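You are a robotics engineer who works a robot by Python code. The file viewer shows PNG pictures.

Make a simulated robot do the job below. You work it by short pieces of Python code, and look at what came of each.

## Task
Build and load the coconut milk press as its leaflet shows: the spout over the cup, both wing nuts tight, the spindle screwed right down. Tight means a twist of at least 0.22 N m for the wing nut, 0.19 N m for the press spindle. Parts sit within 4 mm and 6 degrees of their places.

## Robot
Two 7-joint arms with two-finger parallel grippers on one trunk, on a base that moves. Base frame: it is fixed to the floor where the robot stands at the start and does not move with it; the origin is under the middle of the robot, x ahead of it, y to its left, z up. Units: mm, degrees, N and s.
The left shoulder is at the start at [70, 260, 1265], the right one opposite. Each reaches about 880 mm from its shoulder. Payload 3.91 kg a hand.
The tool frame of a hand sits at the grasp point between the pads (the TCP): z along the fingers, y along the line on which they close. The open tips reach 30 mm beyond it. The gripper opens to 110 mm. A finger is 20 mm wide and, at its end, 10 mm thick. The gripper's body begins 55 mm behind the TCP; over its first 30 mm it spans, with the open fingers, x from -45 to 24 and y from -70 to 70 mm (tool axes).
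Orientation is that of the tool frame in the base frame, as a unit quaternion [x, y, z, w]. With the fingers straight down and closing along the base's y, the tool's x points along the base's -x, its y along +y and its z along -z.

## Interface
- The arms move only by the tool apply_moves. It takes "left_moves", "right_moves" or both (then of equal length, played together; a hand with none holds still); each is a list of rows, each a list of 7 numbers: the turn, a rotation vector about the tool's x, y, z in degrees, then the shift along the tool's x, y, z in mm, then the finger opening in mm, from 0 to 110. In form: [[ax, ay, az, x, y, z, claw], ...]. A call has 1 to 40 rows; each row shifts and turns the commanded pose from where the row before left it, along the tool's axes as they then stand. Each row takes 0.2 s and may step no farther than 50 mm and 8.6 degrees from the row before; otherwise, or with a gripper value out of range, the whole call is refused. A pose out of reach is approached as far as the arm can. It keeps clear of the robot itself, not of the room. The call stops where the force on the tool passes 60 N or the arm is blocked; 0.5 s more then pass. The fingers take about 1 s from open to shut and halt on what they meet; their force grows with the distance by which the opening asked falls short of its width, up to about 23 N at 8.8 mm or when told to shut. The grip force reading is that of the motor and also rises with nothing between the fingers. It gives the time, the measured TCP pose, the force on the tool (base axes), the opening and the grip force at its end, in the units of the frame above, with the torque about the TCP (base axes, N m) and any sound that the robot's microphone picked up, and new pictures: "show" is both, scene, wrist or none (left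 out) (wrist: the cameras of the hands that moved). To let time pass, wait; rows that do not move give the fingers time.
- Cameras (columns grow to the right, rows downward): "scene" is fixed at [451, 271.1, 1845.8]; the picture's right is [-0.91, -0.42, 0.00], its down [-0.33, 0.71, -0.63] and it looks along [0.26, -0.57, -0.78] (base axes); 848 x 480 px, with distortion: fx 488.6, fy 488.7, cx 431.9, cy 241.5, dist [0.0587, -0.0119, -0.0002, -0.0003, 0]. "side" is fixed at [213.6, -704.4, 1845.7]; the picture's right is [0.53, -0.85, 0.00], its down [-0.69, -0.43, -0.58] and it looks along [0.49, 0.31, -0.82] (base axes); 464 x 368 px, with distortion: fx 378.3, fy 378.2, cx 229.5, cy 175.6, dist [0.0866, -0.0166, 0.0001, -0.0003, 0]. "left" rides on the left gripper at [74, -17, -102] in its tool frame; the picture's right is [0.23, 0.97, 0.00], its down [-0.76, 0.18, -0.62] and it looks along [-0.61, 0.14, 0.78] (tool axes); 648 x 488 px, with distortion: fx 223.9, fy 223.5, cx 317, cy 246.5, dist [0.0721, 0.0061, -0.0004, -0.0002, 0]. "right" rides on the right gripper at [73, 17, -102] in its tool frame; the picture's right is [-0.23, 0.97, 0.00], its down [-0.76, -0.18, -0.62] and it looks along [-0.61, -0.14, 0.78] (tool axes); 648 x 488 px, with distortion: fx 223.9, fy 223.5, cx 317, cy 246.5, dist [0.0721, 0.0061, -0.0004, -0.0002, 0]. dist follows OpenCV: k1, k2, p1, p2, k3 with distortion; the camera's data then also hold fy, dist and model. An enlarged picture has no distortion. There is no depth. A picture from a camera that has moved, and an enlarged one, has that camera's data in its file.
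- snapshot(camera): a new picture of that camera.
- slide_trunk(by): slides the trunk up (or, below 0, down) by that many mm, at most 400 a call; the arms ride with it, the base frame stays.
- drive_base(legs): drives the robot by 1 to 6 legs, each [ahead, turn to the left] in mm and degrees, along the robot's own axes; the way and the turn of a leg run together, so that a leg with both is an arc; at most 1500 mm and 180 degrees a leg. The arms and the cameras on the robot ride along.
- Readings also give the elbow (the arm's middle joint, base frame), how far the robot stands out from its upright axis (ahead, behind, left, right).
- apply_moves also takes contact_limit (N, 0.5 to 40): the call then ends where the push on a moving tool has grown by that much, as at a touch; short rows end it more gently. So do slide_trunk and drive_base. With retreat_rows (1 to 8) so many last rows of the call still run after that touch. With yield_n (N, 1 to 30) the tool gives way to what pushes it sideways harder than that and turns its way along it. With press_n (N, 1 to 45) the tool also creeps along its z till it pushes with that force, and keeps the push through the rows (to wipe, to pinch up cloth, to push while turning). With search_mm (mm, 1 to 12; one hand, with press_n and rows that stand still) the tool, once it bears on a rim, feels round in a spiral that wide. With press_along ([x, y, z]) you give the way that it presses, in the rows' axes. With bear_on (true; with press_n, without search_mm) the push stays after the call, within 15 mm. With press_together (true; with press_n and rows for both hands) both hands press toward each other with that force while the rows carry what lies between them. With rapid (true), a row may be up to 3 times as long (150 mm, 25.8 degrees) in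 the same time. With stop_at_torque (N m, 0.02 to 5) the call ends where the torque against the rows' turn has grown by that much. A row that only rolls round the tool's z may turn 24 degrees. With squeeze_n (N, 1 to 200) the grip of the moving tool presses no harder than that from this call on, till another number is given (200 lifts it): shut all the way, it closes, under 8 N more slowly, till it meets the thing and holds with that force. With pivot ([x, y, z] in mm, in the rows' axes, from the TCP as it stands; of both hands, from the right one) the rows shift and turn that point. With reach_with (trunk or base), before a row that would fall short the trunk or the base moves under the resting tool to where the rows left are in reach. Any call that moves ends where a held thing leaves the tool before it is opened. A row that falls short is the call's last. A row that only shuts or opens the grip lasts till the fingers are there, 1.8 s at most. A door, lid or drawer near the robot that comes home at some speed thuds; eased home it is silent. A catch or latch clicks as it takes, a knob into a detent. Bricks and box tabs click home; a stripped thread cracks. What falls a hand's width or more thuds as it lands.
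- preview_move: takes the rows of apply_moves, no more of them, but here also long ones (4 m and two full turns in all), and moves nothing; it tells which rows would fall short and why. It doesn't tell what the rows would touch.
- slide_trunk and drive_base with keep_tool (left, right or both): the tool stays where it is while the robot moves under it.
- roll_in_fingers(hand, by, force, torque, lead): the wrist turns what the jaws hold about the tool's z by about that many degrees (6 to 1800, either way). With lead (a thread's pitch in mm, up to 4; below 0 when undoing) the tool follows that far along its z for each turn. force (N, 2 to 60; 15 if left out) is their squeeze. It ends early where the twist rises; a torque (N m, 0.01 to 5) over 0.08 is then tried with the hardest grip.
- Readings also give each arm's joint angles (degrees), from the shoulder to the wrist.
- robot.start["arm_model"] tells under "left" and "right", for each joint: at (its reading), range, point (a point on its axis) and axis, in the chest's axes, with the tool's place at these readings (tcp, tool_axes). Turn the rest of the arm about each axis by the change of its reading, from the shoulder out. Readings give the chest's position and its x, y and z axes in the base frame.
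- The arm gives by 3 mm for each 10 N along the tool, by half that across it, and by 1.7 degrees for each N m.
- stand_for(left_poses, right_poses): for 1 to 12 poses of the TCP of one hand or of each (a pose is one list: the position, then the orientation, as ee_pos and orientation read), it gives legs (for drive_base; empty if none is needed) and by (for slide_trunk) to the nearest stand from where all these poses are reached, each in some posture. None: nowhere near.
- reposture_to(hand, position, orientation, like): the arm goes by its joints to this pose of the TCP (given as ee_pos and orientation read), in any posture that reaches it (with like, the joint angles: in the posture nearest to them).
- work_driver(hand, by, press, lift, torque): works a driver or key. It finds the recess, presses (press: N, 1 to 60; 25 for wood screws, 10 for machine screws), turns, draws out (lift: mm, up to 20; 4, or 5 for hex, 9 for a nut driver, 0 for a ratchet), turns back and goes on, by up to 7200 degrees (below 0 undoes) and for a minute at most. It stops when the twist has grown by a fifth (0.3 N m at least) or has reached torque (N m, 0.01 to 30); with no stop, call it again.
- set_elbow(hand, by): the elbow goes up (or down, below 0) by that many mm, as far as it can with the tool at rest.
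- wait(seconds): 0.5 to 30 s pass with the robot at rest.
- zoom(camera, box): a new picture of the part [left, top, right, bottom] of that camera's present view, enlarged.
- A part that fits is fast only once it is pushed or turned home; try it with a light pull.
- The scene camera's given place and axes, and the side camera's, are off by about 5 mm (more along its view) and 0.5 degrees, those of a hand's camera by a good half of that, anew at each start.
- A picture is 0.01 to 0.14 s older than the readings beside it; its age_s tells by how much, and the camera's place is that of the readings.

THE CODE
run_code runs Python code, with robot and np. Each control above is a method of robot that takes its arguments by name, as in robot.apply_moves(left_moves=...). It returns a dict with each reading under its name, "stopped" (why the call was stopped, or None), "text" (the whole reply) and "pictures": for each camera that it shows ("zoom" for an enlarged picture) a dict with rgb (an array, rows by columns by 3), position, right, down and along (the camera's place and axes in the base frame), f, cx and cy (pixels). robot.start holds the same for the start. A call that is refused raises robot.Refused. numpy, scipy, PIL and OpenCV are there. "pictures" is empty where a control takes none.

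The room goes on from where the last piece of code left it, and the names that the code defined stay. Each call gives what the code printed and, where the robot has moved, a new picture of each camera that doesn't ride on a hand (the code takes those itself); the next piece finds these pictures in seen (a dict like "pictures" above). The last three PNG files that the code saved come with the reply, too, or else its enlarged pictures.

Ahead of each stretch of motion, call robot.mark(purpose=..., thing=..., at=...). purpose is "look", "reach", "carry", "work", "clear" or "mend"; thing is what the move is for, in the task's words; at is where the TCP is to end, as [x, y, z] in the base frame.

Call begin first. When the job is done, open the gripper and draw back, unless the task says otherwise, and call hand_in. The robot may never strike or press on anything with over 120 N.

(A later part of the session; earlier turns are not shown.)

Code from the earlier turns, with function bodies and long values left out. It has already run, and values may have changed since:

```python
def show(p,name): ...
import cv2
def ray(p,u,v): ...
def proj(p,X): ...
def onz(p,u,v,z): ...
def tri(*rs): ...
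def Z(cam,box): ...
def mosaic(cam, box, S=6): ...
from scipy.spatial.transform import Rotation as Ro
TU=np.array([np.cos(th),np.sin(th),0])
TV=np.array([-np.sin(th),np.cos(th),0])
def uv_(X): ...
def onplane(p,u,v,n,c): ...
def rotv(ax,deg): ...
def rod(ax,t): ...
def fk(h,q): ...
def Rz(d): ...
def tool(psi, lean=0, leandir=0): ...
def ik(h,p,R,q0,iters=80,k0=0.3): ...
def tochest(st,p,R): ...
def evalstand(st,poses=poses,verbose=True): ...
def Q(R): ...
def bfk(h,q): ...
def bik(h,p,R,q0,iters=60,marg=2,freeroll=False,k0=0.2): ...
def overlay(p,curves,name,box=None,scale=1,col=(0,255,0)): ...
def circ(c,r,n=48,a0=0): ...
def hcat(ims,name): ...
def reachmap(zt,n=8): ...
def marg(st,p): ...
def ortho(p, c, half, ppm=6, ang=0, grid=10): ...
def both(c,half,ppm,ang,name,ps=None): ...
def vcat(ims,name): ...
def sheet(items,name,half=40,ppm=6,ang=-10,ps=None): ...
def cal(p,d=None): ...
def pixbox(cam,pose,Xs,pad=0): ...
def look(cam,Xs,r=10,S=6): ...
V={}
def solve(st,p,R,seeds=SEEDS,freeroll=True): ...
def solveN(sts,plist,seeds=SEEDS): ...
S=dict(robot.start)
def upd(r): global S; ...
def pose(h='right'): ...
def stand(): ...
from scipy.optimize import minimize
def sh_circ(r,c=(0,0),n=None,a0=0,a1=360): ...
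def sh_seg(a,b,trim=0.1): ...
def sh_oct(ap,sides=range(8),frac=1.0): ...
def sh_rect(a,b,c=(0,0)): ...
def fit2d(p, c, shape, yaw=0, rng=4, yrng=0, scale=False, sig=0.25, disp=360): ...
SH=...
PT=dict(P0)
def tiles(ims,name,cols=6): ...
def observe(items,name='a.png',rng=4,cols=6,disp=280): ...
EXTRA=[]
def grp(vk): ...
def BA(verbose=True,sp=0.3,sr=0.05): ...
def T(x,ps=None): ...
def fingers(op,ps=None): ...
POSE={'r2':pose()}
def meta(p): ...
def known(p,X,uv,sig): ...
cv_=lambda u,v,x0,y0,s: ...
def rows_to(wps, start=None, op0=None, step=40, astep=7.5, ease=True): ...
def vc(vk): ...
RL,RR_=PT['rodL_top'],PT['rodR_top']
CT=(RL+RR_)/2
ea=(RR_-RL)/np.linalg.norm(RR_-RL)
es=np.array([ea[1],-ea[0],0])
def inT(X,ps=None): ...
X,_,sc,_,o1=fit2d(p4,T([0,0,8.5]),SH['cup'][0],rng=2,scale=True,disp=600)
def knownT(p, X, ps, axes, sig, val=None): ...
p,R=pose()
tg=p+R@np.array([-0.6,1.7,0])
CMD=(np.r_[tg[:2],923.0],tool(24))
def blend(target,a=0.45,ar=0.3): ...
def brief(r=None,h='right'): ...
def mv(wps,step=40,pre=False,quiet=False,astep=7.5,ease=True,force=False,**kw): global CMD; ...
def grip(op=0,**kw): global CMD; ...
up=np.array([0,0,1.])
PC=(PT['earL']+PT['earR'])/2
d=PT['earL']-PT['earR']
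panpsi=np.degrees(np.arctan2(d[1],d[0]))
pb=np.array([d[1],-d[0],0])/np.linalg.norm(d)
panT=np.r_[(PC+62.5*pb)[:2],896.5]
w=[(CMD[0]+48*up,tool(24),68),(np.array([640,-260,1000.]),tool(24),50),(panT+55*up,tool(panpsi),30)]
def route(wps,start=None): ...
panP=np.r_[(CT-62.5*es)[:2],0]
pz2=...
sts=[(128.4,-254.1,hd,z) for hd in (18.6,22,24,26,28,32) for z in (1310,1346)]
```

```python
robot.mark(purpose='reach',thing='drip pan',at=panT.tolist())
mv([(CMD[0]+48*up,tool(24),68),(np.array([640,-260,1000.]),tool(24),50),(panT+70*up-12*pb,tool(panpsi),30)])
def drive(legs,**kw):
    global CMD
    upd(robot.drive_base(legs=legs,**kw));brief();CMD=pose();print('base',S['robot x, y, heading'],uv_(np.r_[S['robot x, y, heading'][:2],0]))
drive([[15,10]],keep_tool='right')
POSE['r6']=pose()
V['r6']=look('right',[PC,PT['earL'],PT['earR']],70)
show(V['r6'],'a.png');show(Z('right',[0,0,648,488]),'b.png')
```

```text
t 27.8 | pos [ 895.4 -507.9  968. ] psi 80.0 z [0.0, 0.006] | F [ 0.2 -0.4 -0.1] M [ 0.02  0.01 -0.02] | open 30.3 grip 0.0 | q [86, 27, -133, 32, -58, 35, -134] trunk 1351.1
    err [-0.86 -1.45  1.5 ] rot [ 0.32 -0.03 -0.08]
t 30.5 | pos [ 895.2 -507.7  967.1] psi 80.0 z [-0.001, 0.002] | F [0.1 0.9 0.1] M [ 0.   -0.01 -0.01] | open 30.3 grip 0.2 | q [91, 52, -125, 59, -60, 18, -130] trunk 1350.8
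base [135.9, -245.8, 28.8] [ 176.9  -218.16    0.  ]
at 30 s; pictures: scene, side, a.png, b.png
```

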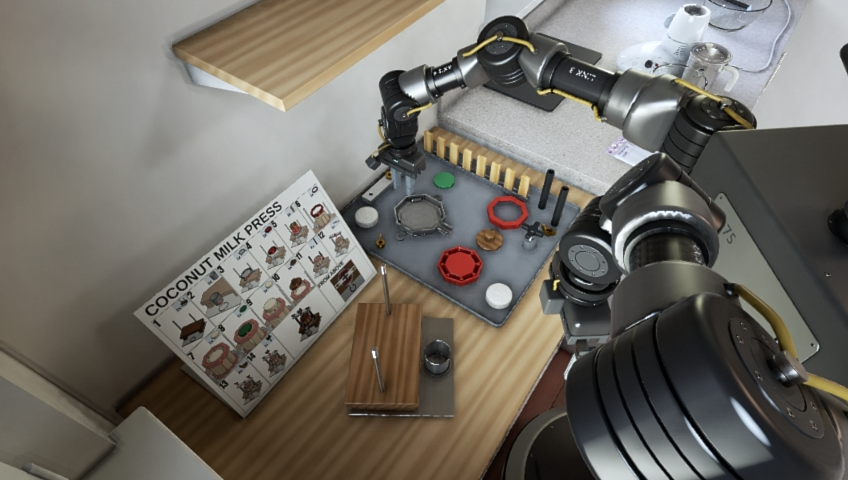

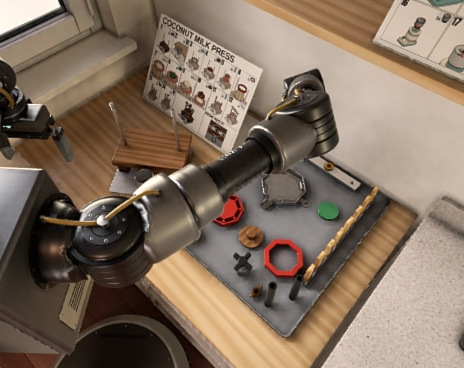

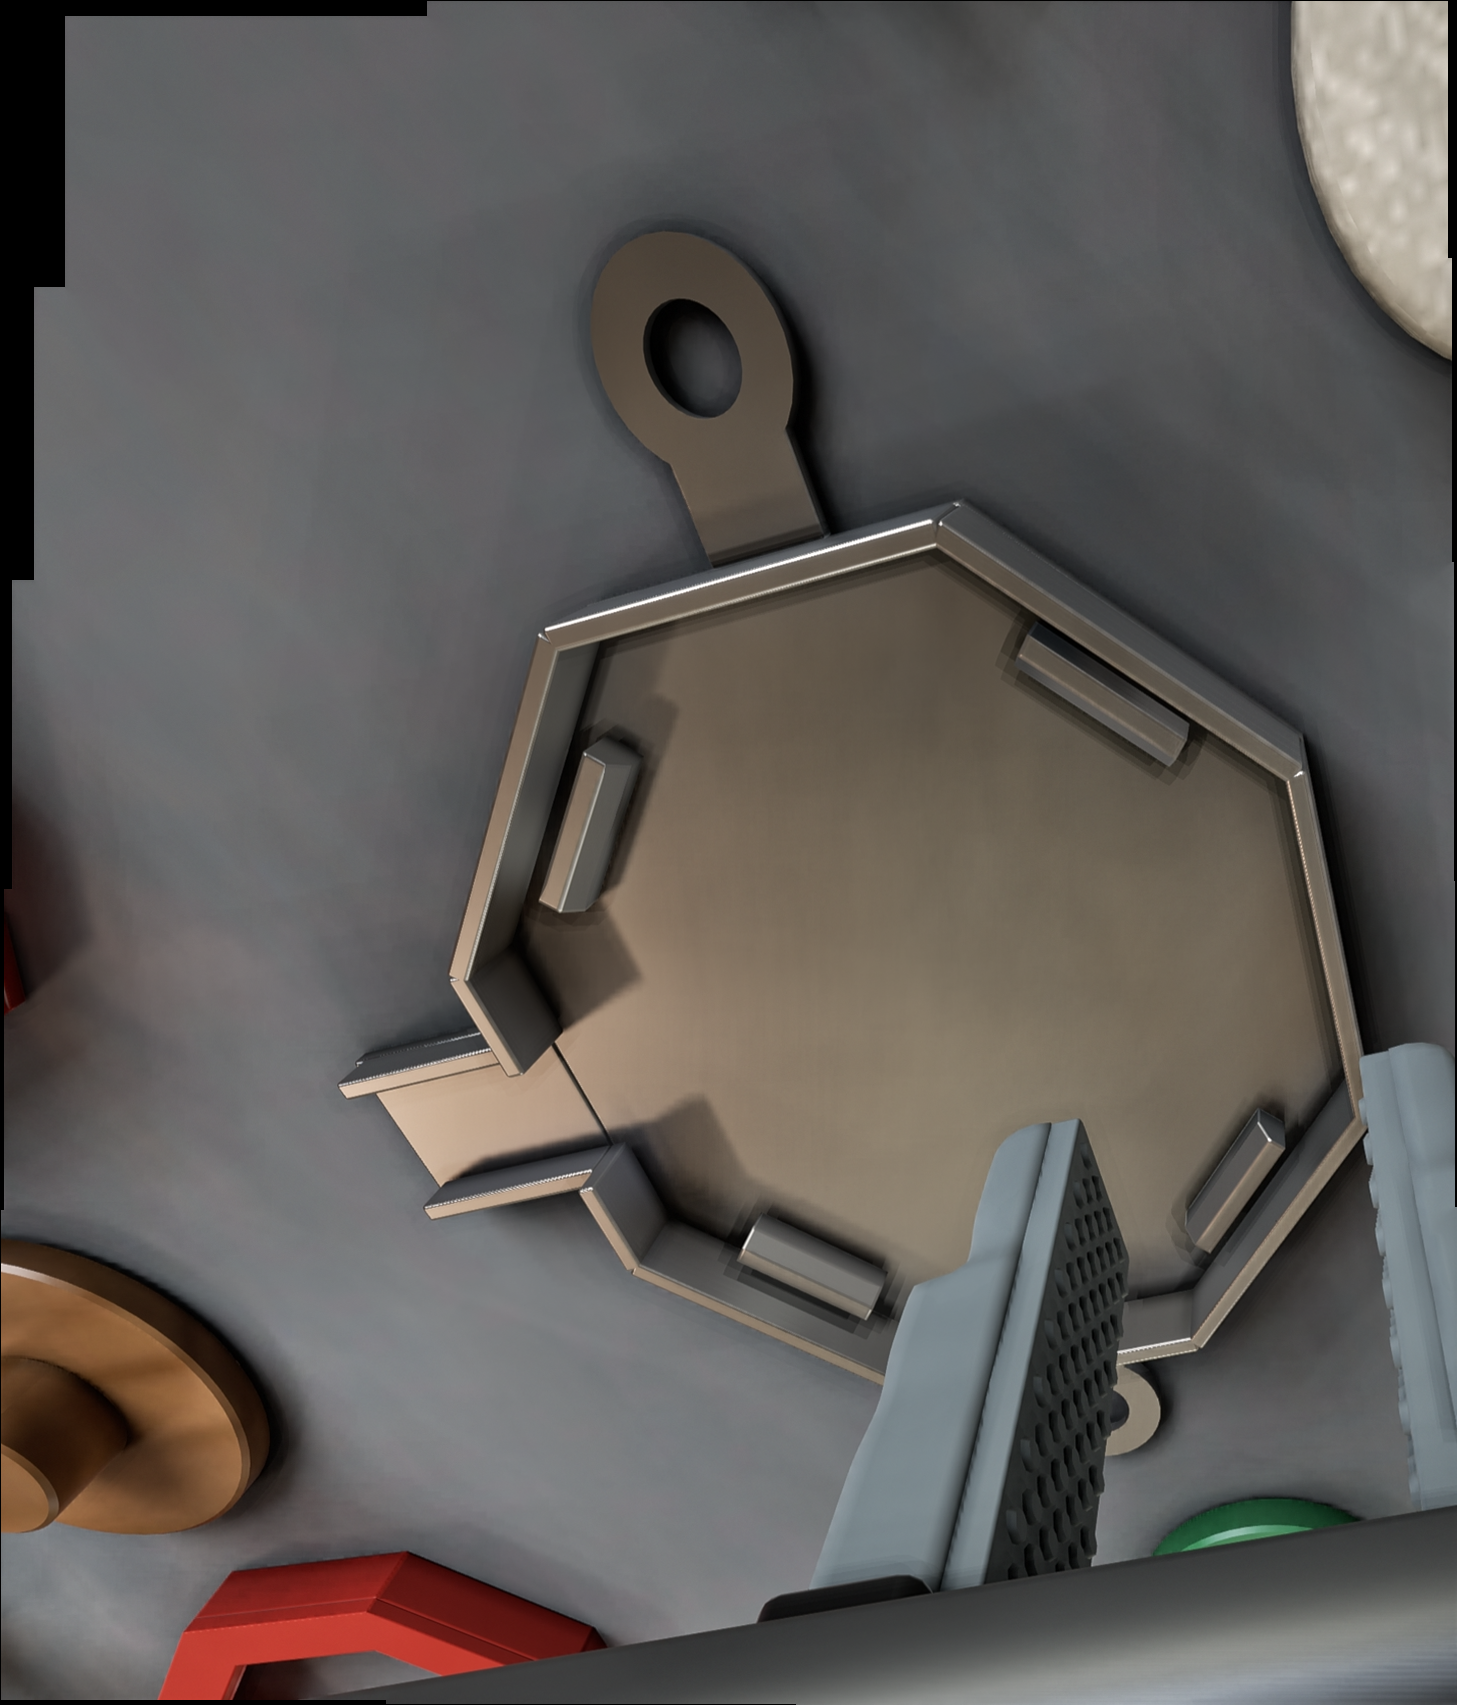

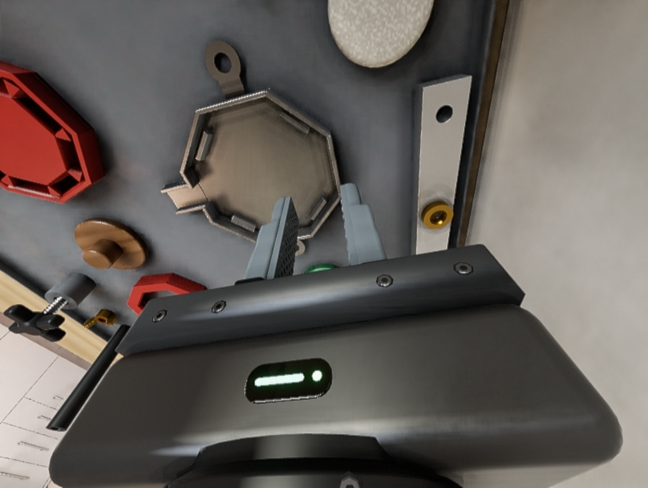

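```python
V['r6b']=look('right',[PT['bar_hL'],PT['bar_nut']],22);V['r6c']=look('right',[PT['floor']],45)
SH['pan']=(np.vstack([sh_oct(64,[0,1,2,3,5,6,7]),sh_oct(61,[0,1,2,3,5,6,7])]),-9.9,1);PT['pan']=np.r_[PC[:2],881]
observe([('r6',['earL','pan']),('r6b',['bar_hL','bar_nut']),('r6c',['floor']),('s0',['pan']),('d0',['pan'])],'a.png',rng=3,cols=4,disp=380);print()
BA(False,sp=0.4,sr=0.06)
observe([('r6',['earL','pan']),('r6b',['bar_hL','bar_nut']),('r6c',['floor']),('s0',['pan']),('d0',['pan'])],'a.png',rng=1.2,cols=4,disp=380);print()
BA(True,sp=0.4,sr=0.06)
W_=look('right',[1100*TU-380*TV+860*up],40)
W_=cal(W_);overlay(W_,[np.array([u*TU+v*TV+857*up for v in (-330,-430)]) for u in (1100,1110,1120)],'b.png')
```

```text
r6 earL [ 0.08 -1.55] ; r6 pan [-0.19 -1.31] yaw -9.99; r6b bar_hL [-0.29 -1.61] ; r6b bar_nut [-0.55 -1.38] ; r6c floor [ 0.33 -0.97] yaw 3.85; s0 pan [-0.08  0.17] yaw -9.86; d0 pan [0.   0.06] yaw -9.82; 
scene [-3.04  6.34  6.95  0.01  0.17 -0.05] +- [2.01 1.72 1.51 0.08 0.09 0.07]
side [-0.65  1.64  8.16  0.08 -0.1   0.03] +- [1.62 1.56 1.38 0.08 0.09 0.08]
right [ 1.17  1.16 -5.5  -0.16  0.13  0.03] +- [0.29 0.31 0.62 0.08 0.07 0.08]
rms 0.09545954105829652 big: {}
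views {'r0': [0.15, -0.02, 0.1, 0.0, 0.01, 0.04], 'r2': [0.02, 0.0, -0.58, 0.02, 0.01, 0.05], 'r3': [0.17, 0.11, 0.54, -0.02, -0.01, -0.03], 'r6': [-0.07, -0.02, -0.05, 0.0, 0.02, -0.04]}
r6 earL [ 0.12 -0.07] ; r6 pan [ 0.18 -0.  ] yaw -10.00; r6b bar_hL [ 0.01 -0.15] ; r6b bar_nut [-0.12 -0.06] ; r6c floor [0.33 0.07] yaw 3.70; s0 pan [-0.02  0.1 ] yaw -10.03; d0 pan [0.04 0.02] yaw -10.02; 
scene [-3.11  6.44  6.91  0.01  0.17 -0.05] +- [2.01 1.72 1.51 0.08 0.09 0.07]
side [-0.6   1.65  8.11  0.08 -0.1   0.03] +- [1.62 1.56 1.38 0.08 0.09 0.08]
right [ 1.19  1.16 -5.52 -0.16  0.12  0.02] +- [0.29 0.31 0.62 0.08 0.07 0.08]
rms 0.09312422505169948 big: {}
views {'r0': [0.15, -0.03, 0.1, 0.0, 0.01, 0.04], 'r2': [0.03, -0.01, -0.57, 0.02, 0.02, 0.04], 'r3': [0.17, 0.11, 0.55, -0.02, -0.01, -0.03], 'r6': [-0.07, -0.01, -0.07, 0.0, 0.02, -0.04]}
floor [ 684.34 -391.09  878.73] +- [0.37 0.35 0.69] 4
hoop [ 639.29 -605.34  878.74] +- [0.4  0.4  0.74] 5
cup [ 568.23 -449.58  912.53] +- [0.35 0.32 0.66] 5
slvA [ 563.59 -671.87  990.49] +- [0.48 0.45 0.64] 4
slvB [ 515.35 -627.97  990.49] +- [0.46 0.43 0.64] 3
nutA [ 894.25 -371.59  872.49] +- [0.52 0.53 0.72] 2
nutB [ 521.98 -589.14  872.5 ] +- [0.42 0.42 0.72] 3
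green [ 841.69 -648.65  869.13] +- [0.54 0.54 0.82] 2
earL [ 861.62 -415.39  864.43] +- [0.43 0.46 0.73] 3
earR [ 831.8  -583.    864.45] +- [0.47 0.49 0.73] 2
bar_nut [ 979.52 -587.63  886.55] +- [0.57 0.65 0.79] 3
bar_hL [ 995.69 -504.11  878.3 ] +- [0.58 0.62 0.81] 3
bar_hR [ 963.17 -671.05  878.29] +- [0.65 0.67 0.82] 2
rodL_top [ 692.01  -19.55 1098.22] +- [0.86 0.8  0.81] 2
rodR_top [ 761.24 -175.41 1098.22] +- [0.7  0.64 0.8 ] 2
pan [ 846.72 -499.11  880.22] +- [0.42 0.46 0.73] 3
at 30 s; pictures: a.png, b.png
```

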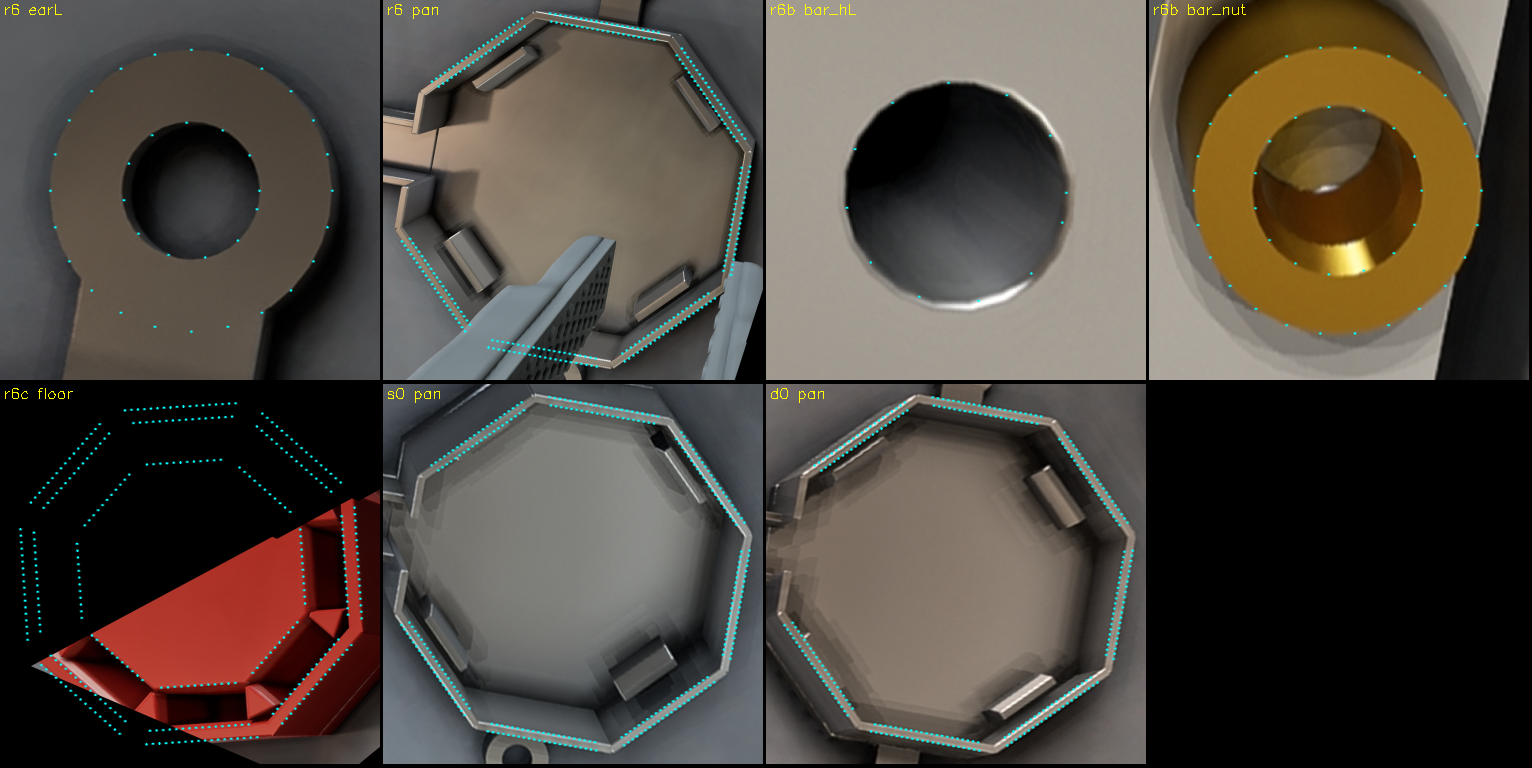

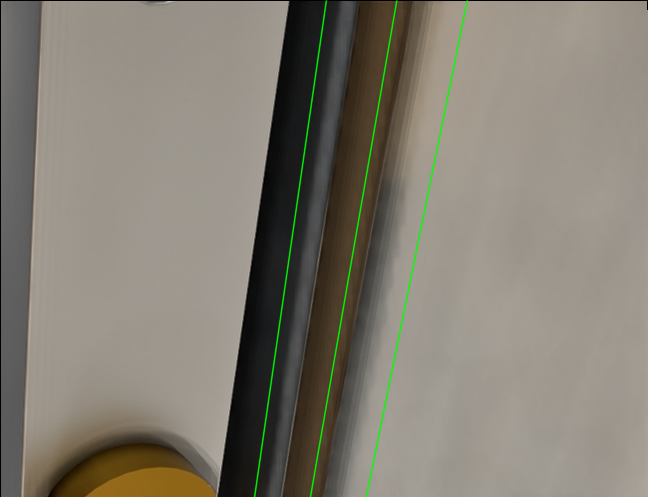

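```python
pb=np.array([np.cos(np.radians(-10)),np.sin(np.radians(-10)),0])
panT=np.r_[(PT['pan']+62.5*pb)[:2],896.0]
mv([(panT+25*up,tool(80),24),(panT,tool(80),24,13)],step=30)
grip(0,squeeze_n=200)
POSE['pangrip']=pose();CG=CMD
robot.mark(purpose='carry',thing='drip pan',at=(panP+957*up).tolist())
mv([(CMD[0]+50*up-8*pb,tool(80),0)],step=20)
POSE['r7']=pose()
V['r7']=look('right',[T([0,-62.5,16]),T([85,-62.5,32]),T([40,-110,16])],45)
V['s7']=look('scene',[T([0,-62.5,16])],100);V['d7']=look('side',[T([0,-62.5,16])],100)
def panmodel(c,R):
    # c: centre of the rim; R columns: toward ear L, toward the back wall, up
    f=lambda X:np.asarray(X,float)@R.T+c
    return [f(circ([0,0,0],a/np.cos(np.pi/8),8,22.5)) for a in (64,61)]+[f(circ([s*85,0,-15.8],r)) for s in (1,-1) for r in (12,5.8)]
p,R=pose();Rp=R@np.diag([1,1,-1]);cur=panmodel(T([0,-62.5,896-880.2]),Rp)
overlay(cal(V['r7']),cur,'a.png',scale=0.8)
hcat([overlay(cal(V['s7']),cur,None,scale=1.5),overlay(cal(V['d7']),cur,None,scale=1.5)],'b.png')
```

```text
t 31.8 | pos [ 908.5 -511.1  898.7] psi 80.0 z [-0.001, 0.002] | F [-0.5 -0.7  3.2] M [-0.02  0.05 -0.03] | open 24.2 grip 0.0 | q [79, 45, -127, 42, -51, 25, -132] trunk 1350.9
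    err [ 0.23 -1.14  2.7 ] rot [0.09 0.07 0.02]
t 32.5 | pos [ 908.3 -511.1  899. ] psi 80.0 z [-0.001, 0.002] | F [-0.8  0.2  4.2] M [ 0.01  0.03 -0.02] | open 2.5 grip 23.3 | q [79, 45, -127, 42, -51, 25, -132] trunk 1349.5
    right_mean force: [-0.63, -0.11, 3.84]
t 33.9 | pos [ 899.5 -510.4  947. ] psi 80.0 z [0.001, -0.002] | F [ 0.3 -0.3 -1.7] M [-0.07 -0.13  0.02] | open 2.5 grip 23.3 | q [87, 51, -125, 55, -57, 19, -131] trunk 1350.0
    err [-0.98 -1.16 -0.66] rot [-0.09 -0.07  0.02]
at 34 s; pictures: scene, side, a.png, b.png
```

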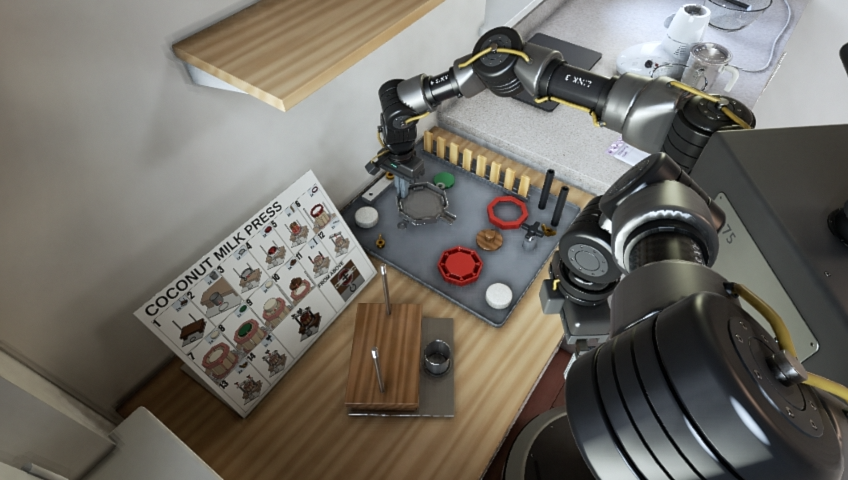

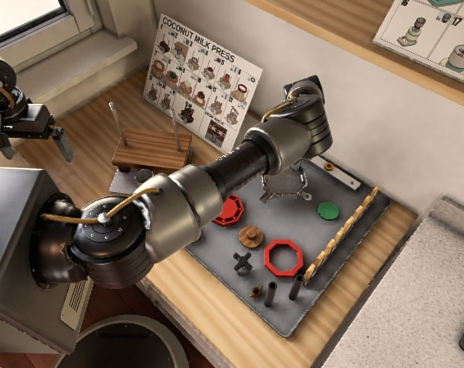

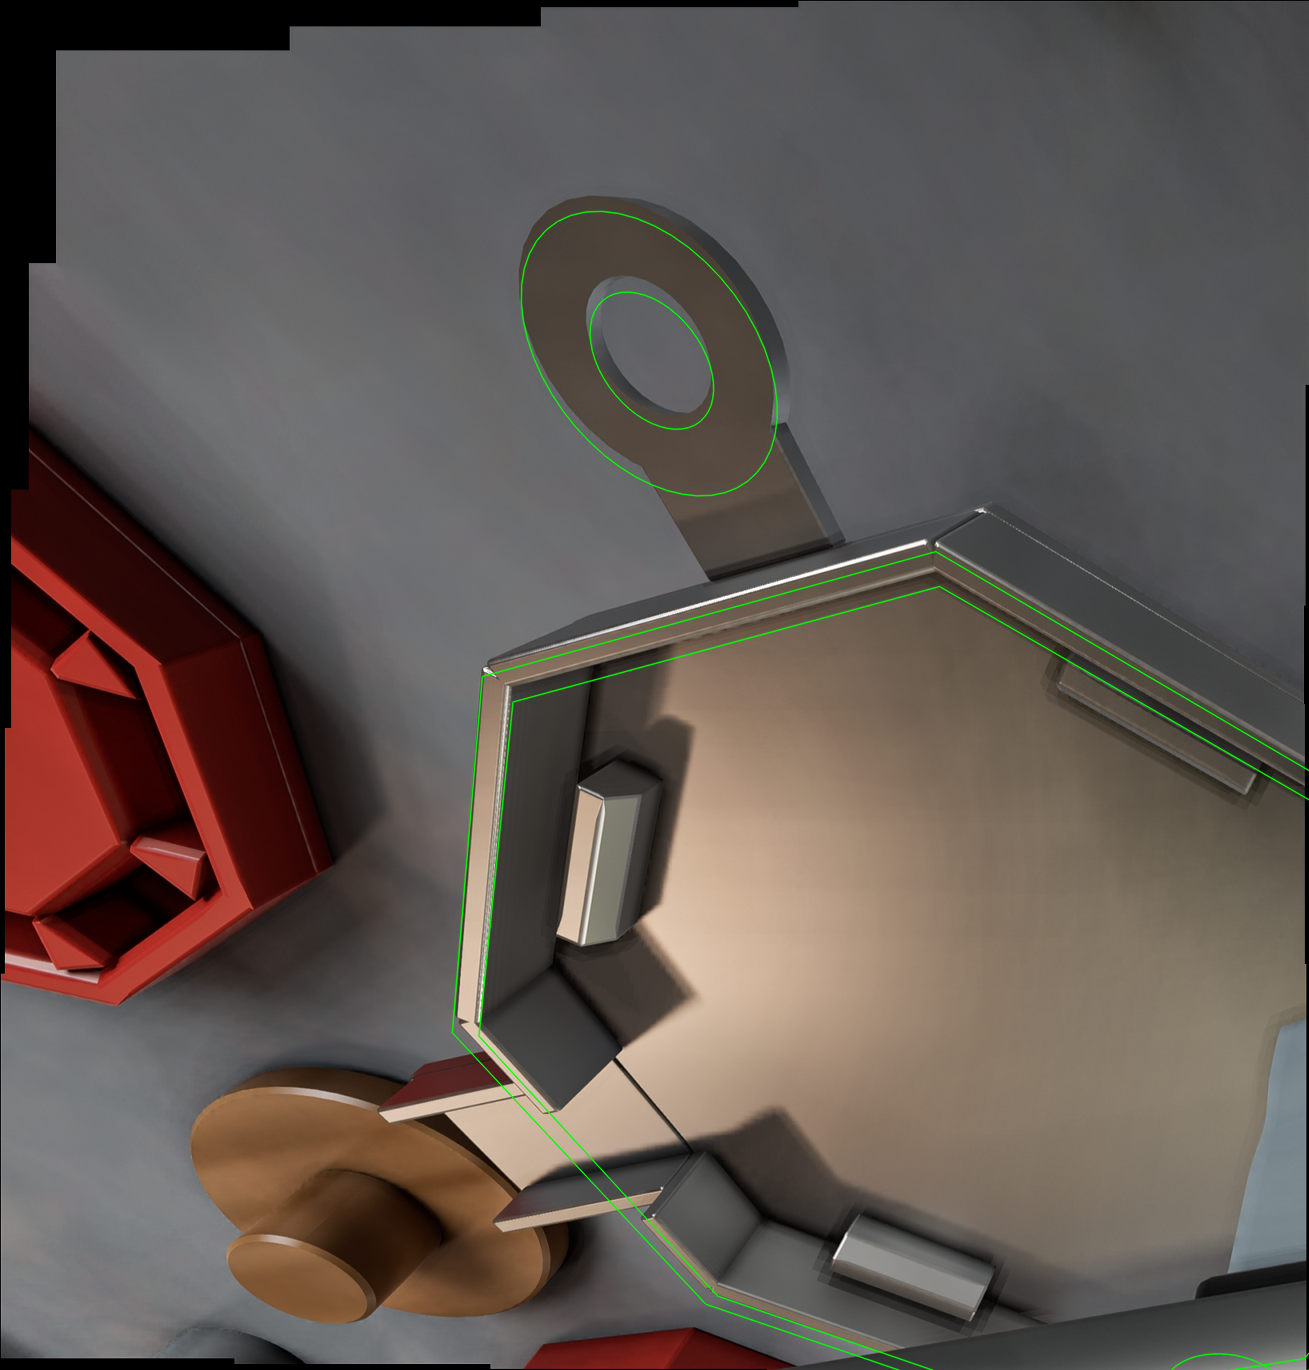

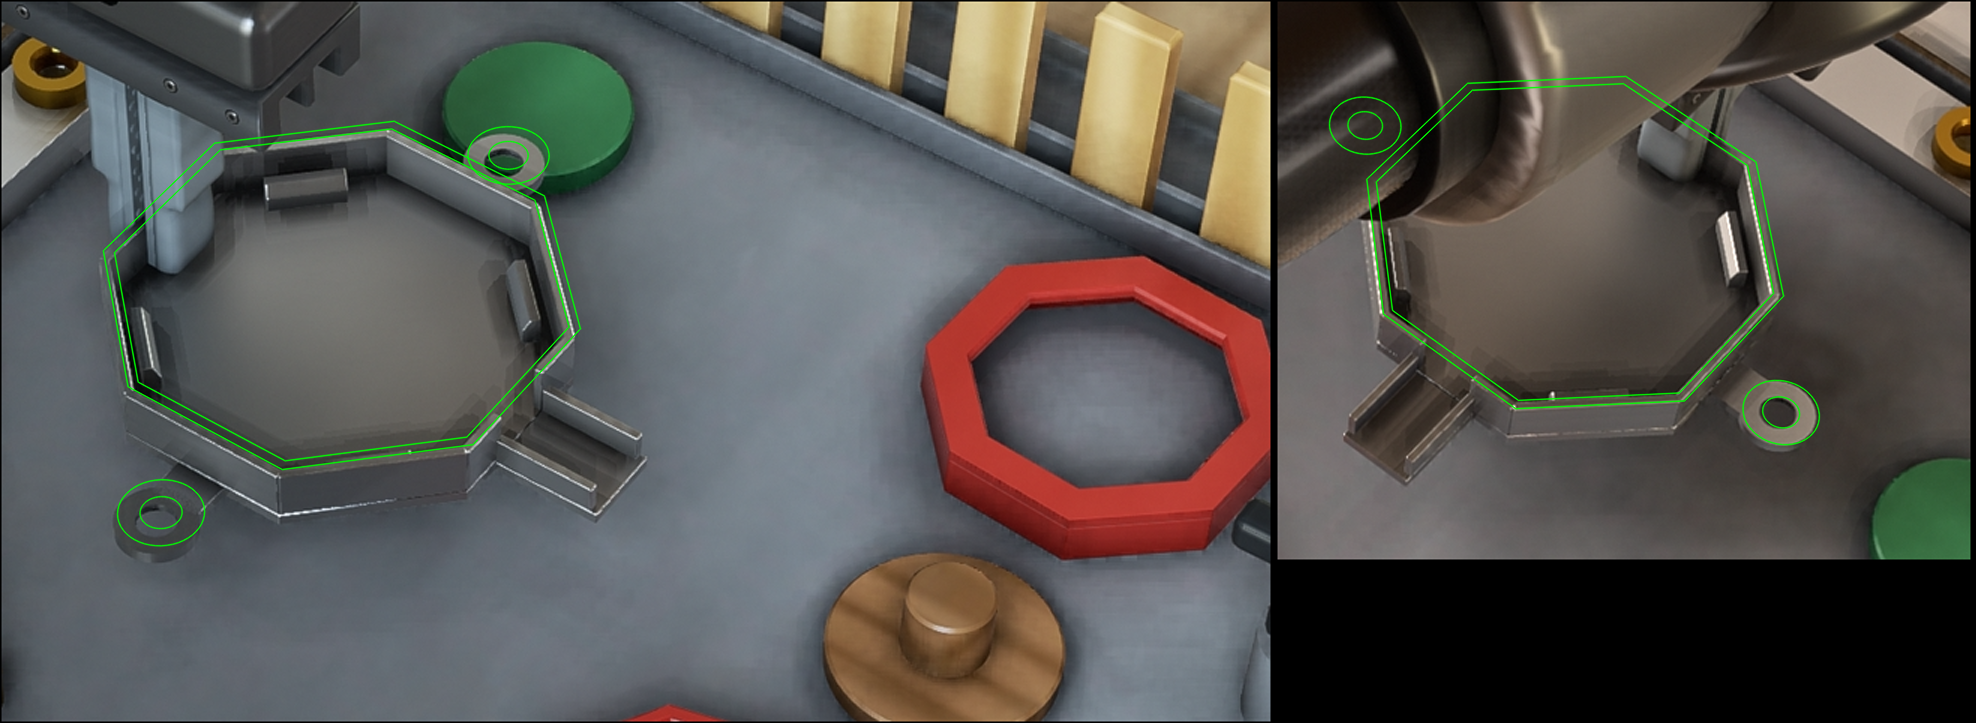

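```python
def e3(shape,z=0,c=(0,0)):
    n=len(shape);return np.c_[shape[:,:2]+c,np.full(n,z),-shape[:,3],shape[:,2],np.zeros(n)]
def e3seg(a,b,n=None,trim=0.08):
    a=np.array(a,float);b=np.array(b,float);L=np.linalg.norm(b-a);n=n or max(4,int(L/1.2));s=np.linspace(trim,1-trim,n)[:,None]
    return np.c_[a+s*(b-a),np.tile((b-a)/L,(n,1))]
def fit3d(views,models,c,R,free=(0,1,2,3,4,5),sigs=(0.6,0.3,0.18),prior=None,L=60):
    # views: calibrated pictures; models: one edge set per view (object frame); pose step in object axes
    c=np.array(c,float);x=np.zeros(6);free=list(free);sc=np.array([1,1,1,57.3/L,57.3/L,57.3/L])
    def P(x): return c+R@x[:3],R@Ro.from_rotvec(np.radians(x[3:])).as_matrix()
    gs=[np.sqrt(np.asarray(p['rgb']).astype(np.float32)+8) for p in views]
    for sg in sigs:
        G=[]
        for p,g in zip(views,gs):
            s=max(0.8,sg*p['f']/((c-p['position'])@p['along']));gg=cv2.GaussianBlur(g,(0,0),s)
            G.append((cv2.Sobel(gg,cv2.CV_32F,1,0,ksize=3)*s,cv2.Sobel(gg,cv2.CV_32F,0,1,ksize=3)*s))
        def f(y):
            xx=x.copy();xx[free]+=y*sc[free];cc,RR=P(xx);tot=0
            for p,M,(gx,gy) in zip(views,models,G):
                X=M[:,:3]@RR.T+cc;uv=proj(p,X);t=proj(p,X+0.1*M[:,3:]@RR.T)-uv;t/=np.linalg.norm(t,axis=1,keepdims=True)
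                u=uv[:,0].astype(np.float32)[None];v=uv[:,1].astype(np.float32)[None]
                a=cv2.remap(gx,u,v,cv2.INTER_LINEAR)[0];b=cv2.remap(gy,u,v,cv2.INTER_LINEAR)[0]
                tot+=np.mean(np.sqrt(np.linalg.norm(a*t[:,1:]-b*t[:,:1],axis=1)+0.2))
            return -tot+(0 if prior is None else 0.01*np.sum((xx/prior)**2))
        for rep in range(2):
            r=minimize(f,np.zeros(len(free)),method='Nelder-Mead',options=dict(initial_simplex=np.vstack([np.zeros(len(free)),np.eye(len(free))*sg*(1.5 if rep==0 else -1)]),xatol=0.01,fatol=1e-5,maxfev=1500))
            x[free]+=r.x*sc[free]
    return P(x)+(x,-r.fun)
def dots(p,M,c,R,scale=1,pad=25,every=2,maxw=950):
    uv=proj(p,M[:,:3]@R.T+c);H,W=p['rgb'].shape[:2]
    x0,y0=np.maximum(0,uv.min(0)-pad).astype(int);x1,y1=np.minimum([W,H],uv.max(0)+pad).astype(int)
    scale=min(scale,maxw/max(x1-x0,y1-y0))
    im=np.ascontiguousarray(cv2.resize(np.asarray(p['rgb'])[y0:y1,x0:x1].astype(np.uint8),None,fx=scale,fy=scale,interpolation=cv2.INTER_AREA if scale<1 else cv2.INTER_CUBIC))
    for a in uv[::every]:
        b=((a-[x0,y0]+.5)*scale-.5)*16;cv2.circle(im,(int(b[0]),int(b[1])),12,(0,255,255),-1,cv2.LINE_AA,4)
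    return im
# pan frame: x toward ear L, y toward the back wall... z up is -tool z, so use x=ear L, y=spout
Rp=R@np.diag([1,-1,-1])
rim=lambda sides:np.vstack([e3(sh_oct(63.7,sides)),e3(sh_oct(61.3,sides))])
ear=lambda s:np.vstack([e3(sh_circ(5.8,n=50),-15.8,(85*s,0)),e3(sh_circ(12,n=60,a0=-130+90*(1-s),a1=130+90*(1-s)),-15.8,(85*s,0))])
Mh=np.vstack([rim([0,1,3,7]),e3(sh_oct(62.5,[2]))[[0,1,2,3,-4,-3,-2,-1]],ear(1)]);Ms=np.vstack([rim([0,1,3,4,5,7]),ear(1),ear(-1)]);Md=np.vstack([rim([1,3,4,5]),ear(-1)])
c0=T([1.2,-62.5,17.3])
c1,R1,x,s=fit3d([cal(V['r7'])],[Mh],c0,Rp);print('hand only',inT(c1),x,s)
c2,R2,x,s=fit3d([cal(V['s7']),cal(V['d7'])],[Ms,Md],c0,Rp);print('fixed only',inT(c2),x,s)
c3,R3,x,s=fit3d([cal(V['r7']),cal(V['s7']),cal(V['d7'])],[Mh,Ms,Md],c1,R1);print('all',inT(c3),x,s,np.degrees(Ro.from_matrix(Rp.T@R3).as_rotvec()))
hcat([dots(cal(V['r7']),Mh,c1,R1),dots(cal(V['s7']),Ms,c2,R2,2)],'a.png')
p6=cal(V['r6']);A=onz(p6,521,1073,880.2);o,d=ray(p6,561,1031);t=((A-o)[:2]@d[:2])/(d[:2]@d[:2]);print('pan floor z',(o+t*d)[2])
A=onz(p6,1194,1335,880.2);o,d=ray(p6,1192,1291);t=((A-o)[:2]@d[:2])/(d[:2]@d[:2]);print('pan floor z',(o+t*d)[2])
```

```text
hand only [  1.05 -62.37  16.82] [-0.15 -0.13  0.48 -0.86 -0.39  0.08] 2.97988290142044
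fixed only [  1.2  -62.06  18.1 ] [ 0.   -0.44 -0.8   0.31 -0.05  0.17] 5.6697435380038925
all [  1.34 -62.58  17.62] [ 0.28  0.22 -0.8   0.56  0.29  0.2 ] 8.157673969477973 [-0.3  -0.09  0.28]
pan floor z 864.7440428876366
pan floor z 866.6306457452403
at 34 s; pictures: a.png
```

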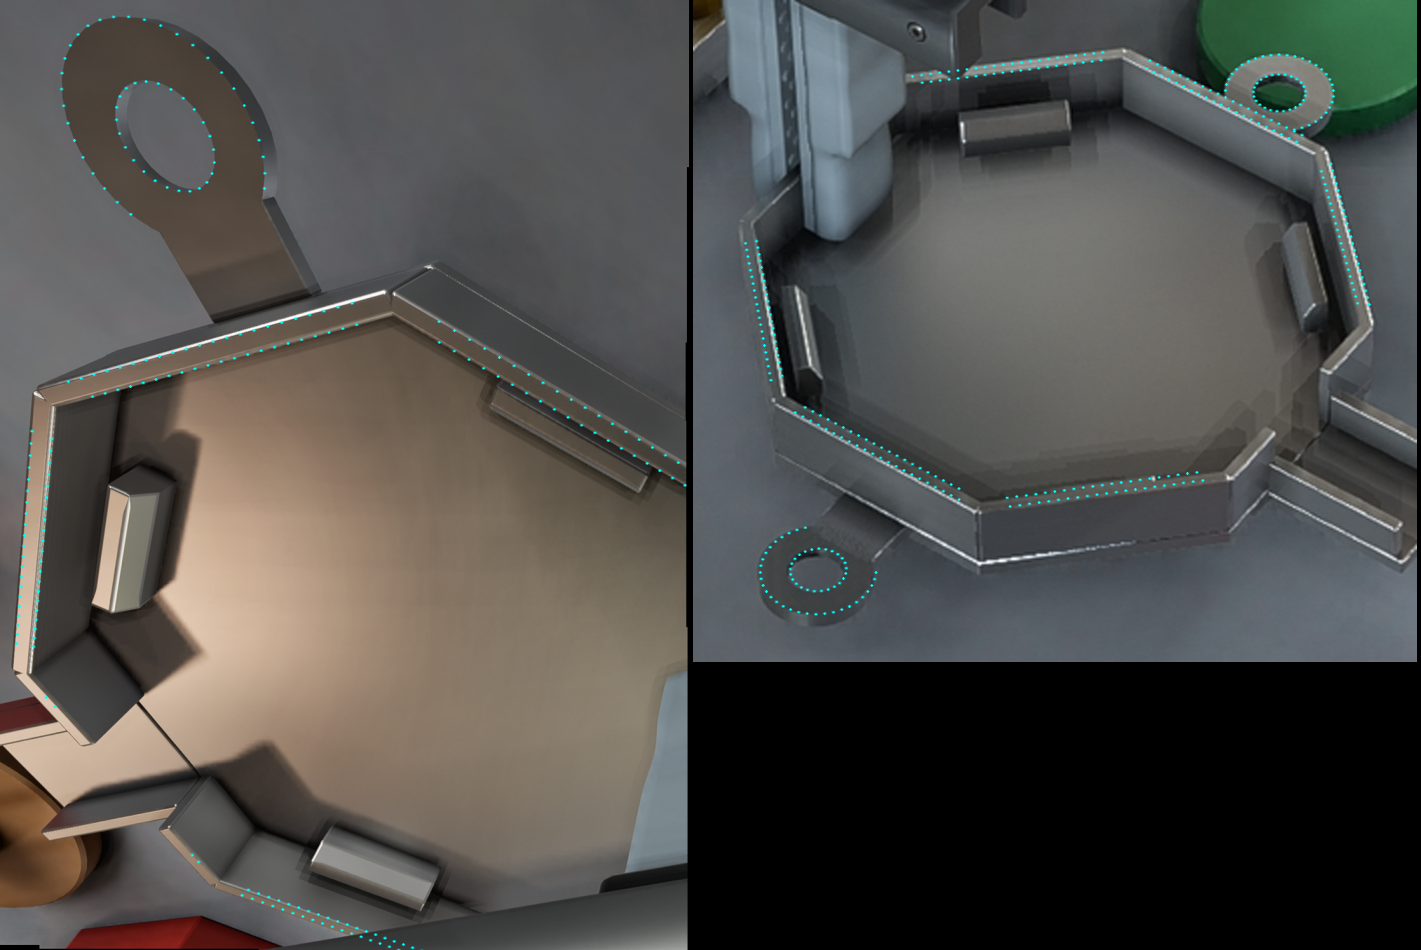

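```python
def press_frame():
    global RL,RR_,CT,ea,es,PSI
    RL,RR_=PT['rodL_top'],PT['rodR_top'];CT=(RL+RR_)/2;ea=(RR_-RL)*[1,1,0];ea/=np.linalg.norm(ea);es=np.array([ea[1],-ea[0],0]);PSI=np.degrees(np.arctan2(-es[1],-es[0]))
press_frame();print(CT,PSI,np.linalg.norm(RL-RR_))
panT_=np.array([1.2,-62.3,17.6]);Rt=tool(PSI+90-0.15)
tg=np.r_[CT[:2],0]-Rt@(panT_*[1,1,0])+1147*up;print(tg)
mv([(np.array([850,-380,1152.]),tool(92),0),(tg,Rt,0)],step=36)
POSE['r8']=pose()
V['r8']=look('right',[T([85,-62.5,33]),RL],22)
V['s8']=look('scene',[RL,RR_,RL+15*up,RR_+15*up],30);V['d8']=look('side',[RL,RR_,RL+15*up,RR_+15*up],30)
p,R=pose();cur=panmodel(T(panT_),R@np.diag([1,1,-1]))+[circ(RL,4),circ(RR_,4)]
overlay(cal(V['r8']),cur,'a.png',scale=1)
hcat([overlay(cal(V['s8']),cur,None,scale=1.2),overlay(cal(V['d8']),cur,None,scale=1.5)],'b.png')
```

```text
[ 726.62  -97.48 1098.22] 23.949460592525693 170.54713952475376
[ 784.11  -73.44 1147.  ]
t 36.6 | pos [ 856.  -408.6 1096. ] psi 89.5 z [-0.001, -0.001] | F [ 0.8 -0.2 -2.7] M [ 0.02 -0.1   0.03] | open 2.5 grip 23.4 | q [107, 51, -120, 81, -75, 13, -122] trunk 1350.4
    the right forearm leant on something, up to 28 N / stops so far: 1 / stopped in row 8 (right hand): the arm was blocked (forearm on something outside); the commanded pose is now the measured one
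    err [  71.89 -335.16  -51.  ] rot [ -0.1    0.06 -24.29]
at 37 s; pictures: scene, side, b.png
```

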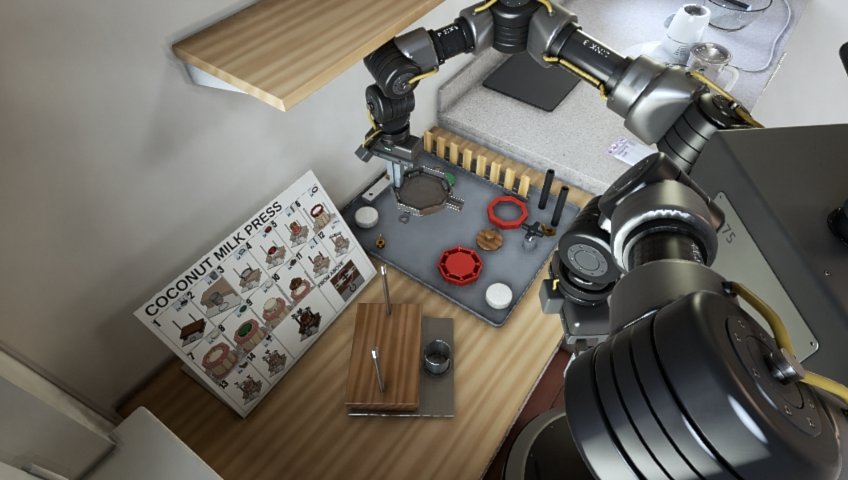

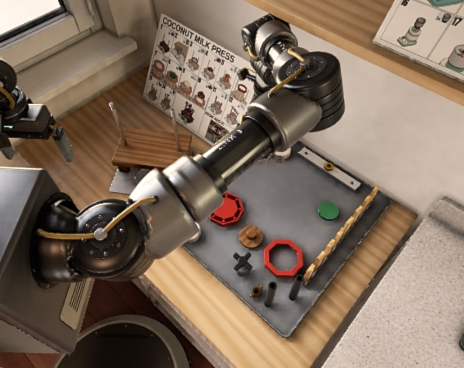

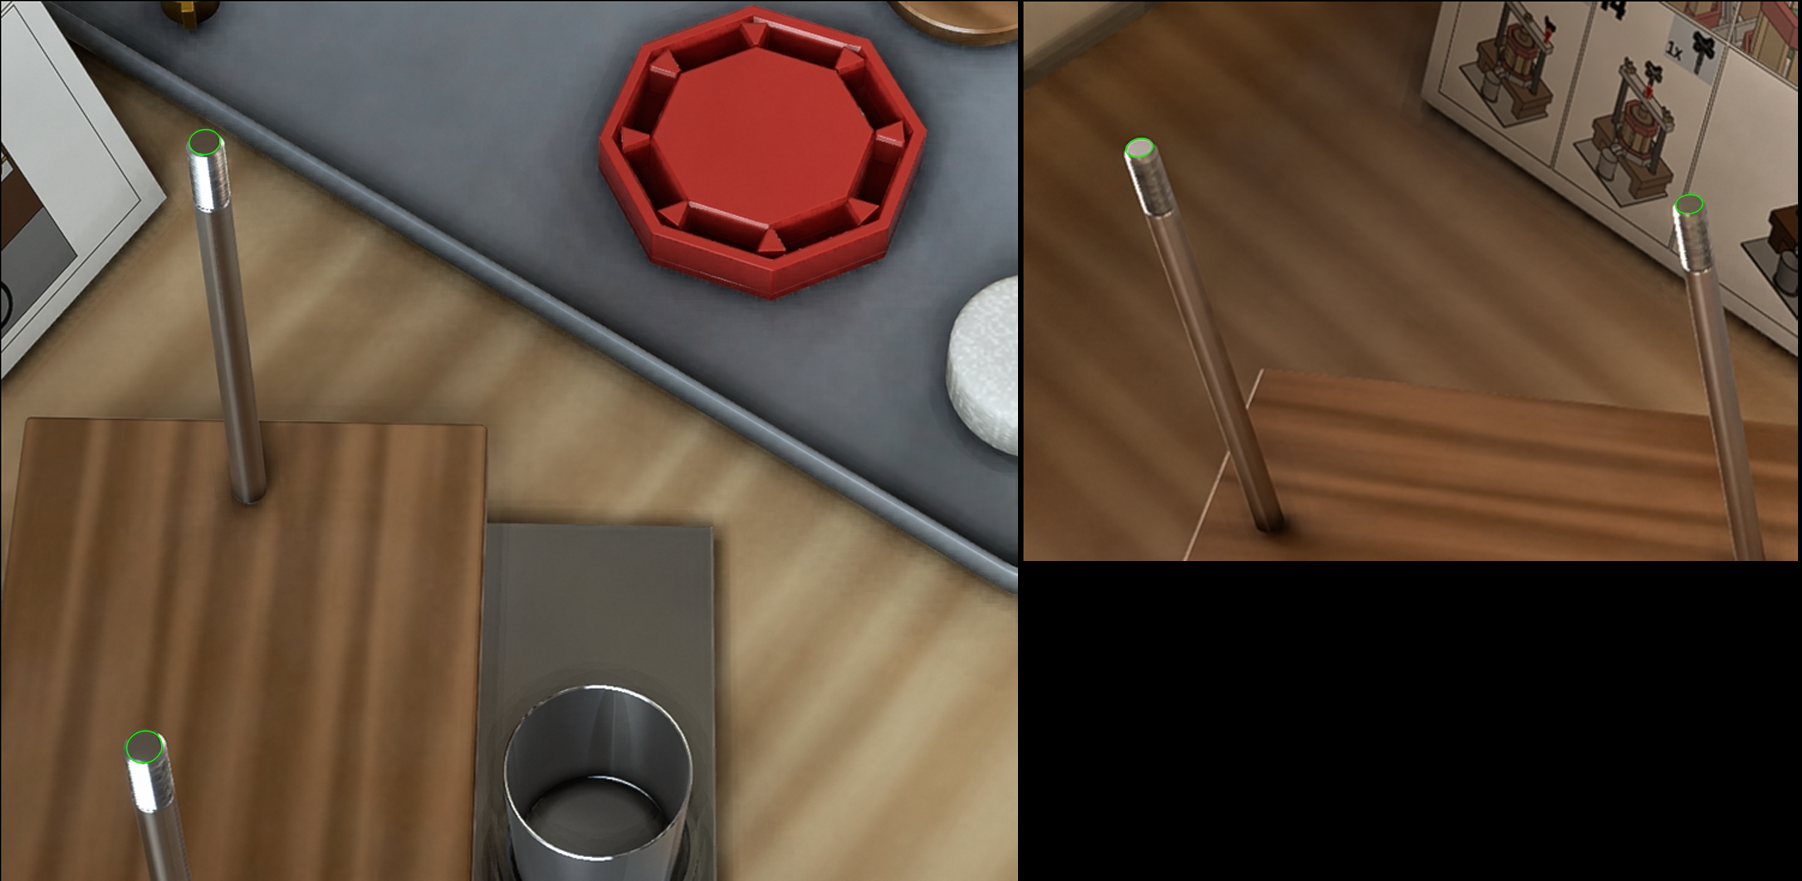

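```python
def armpts(q=None,st=None):
    q=S['right_joint angles'] if q is None else q;st=st or stand()
    p,R,pts,axs=fk('right',q);Rb=Rz(st[2]);o=np.array([st[0],st[1],st[3]])
    return Rb@p+o,pts@Rb.T+o,axs@Rb.T
p,pts,axs=armpts();print(p,pose()[0]);print(np.array([uv_(x) for x in pts]));print(np.array([uv_(x) for x in axs]))
def cyl(c,a,r,h0,h1):
    e1=np.cross(a,[0.3,0.1,1]);e1/=np.linalg.norm(e1);e2=np.cross(a,e1);t=np.linspace(0,2*np.pi,25)[:,None]
    return [c+a*h+r*(np.cos(t)*e1+np.sin(t)*e2) for h in (h0,h1)]
A=mosaic('scene',[160,0,570,170],3);A['cam']='scene';A=cal(A)
cur=cyl(pts[4],axs[4],50,-55,55)+cyl(pts[5],axs[5],42,-50,50)+cyl(pts[3],axs[3],60,-60,60)
overlay(A,cur,'a.png',scale=1.4);print(A['rgb'].shape)
B=mosaic('side',[220,0,464,135],3);B['cam']='side';B=cal(B);overlay(B,cur,'b.png',scale=1.8)
```

```text
[ 855.84 -410.08 1096.12] [ 856.  -408.6 1096. ]
[[ 355.85 -321.92 1350.5 ]
 [ 401.33 -378.25 1350.52]
 [ 509.79 -404.42 1371.43]
 [ 771.39 -436.9  1411.66]
 [ 898.17 -246.66 1361.6 ]
 [ 914.41 -253.44 1286.12]
 [ 914.42 -253.48 1231.12]]
[[ 0.63 -0.78  0.  ]
 [ 0.23  0.18 -0.96]
 [ 0.96 -0.23  0.18]
 [-0.11  0.32  0.94]
 [ 0.9  -0.38  0.23]
 [ 0.39  0.92 -0.  ]
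 [ 0.   -0.   -1.  ]]
(512, 1227, 3)
at 37 s; pictures: a.png, b.png
```

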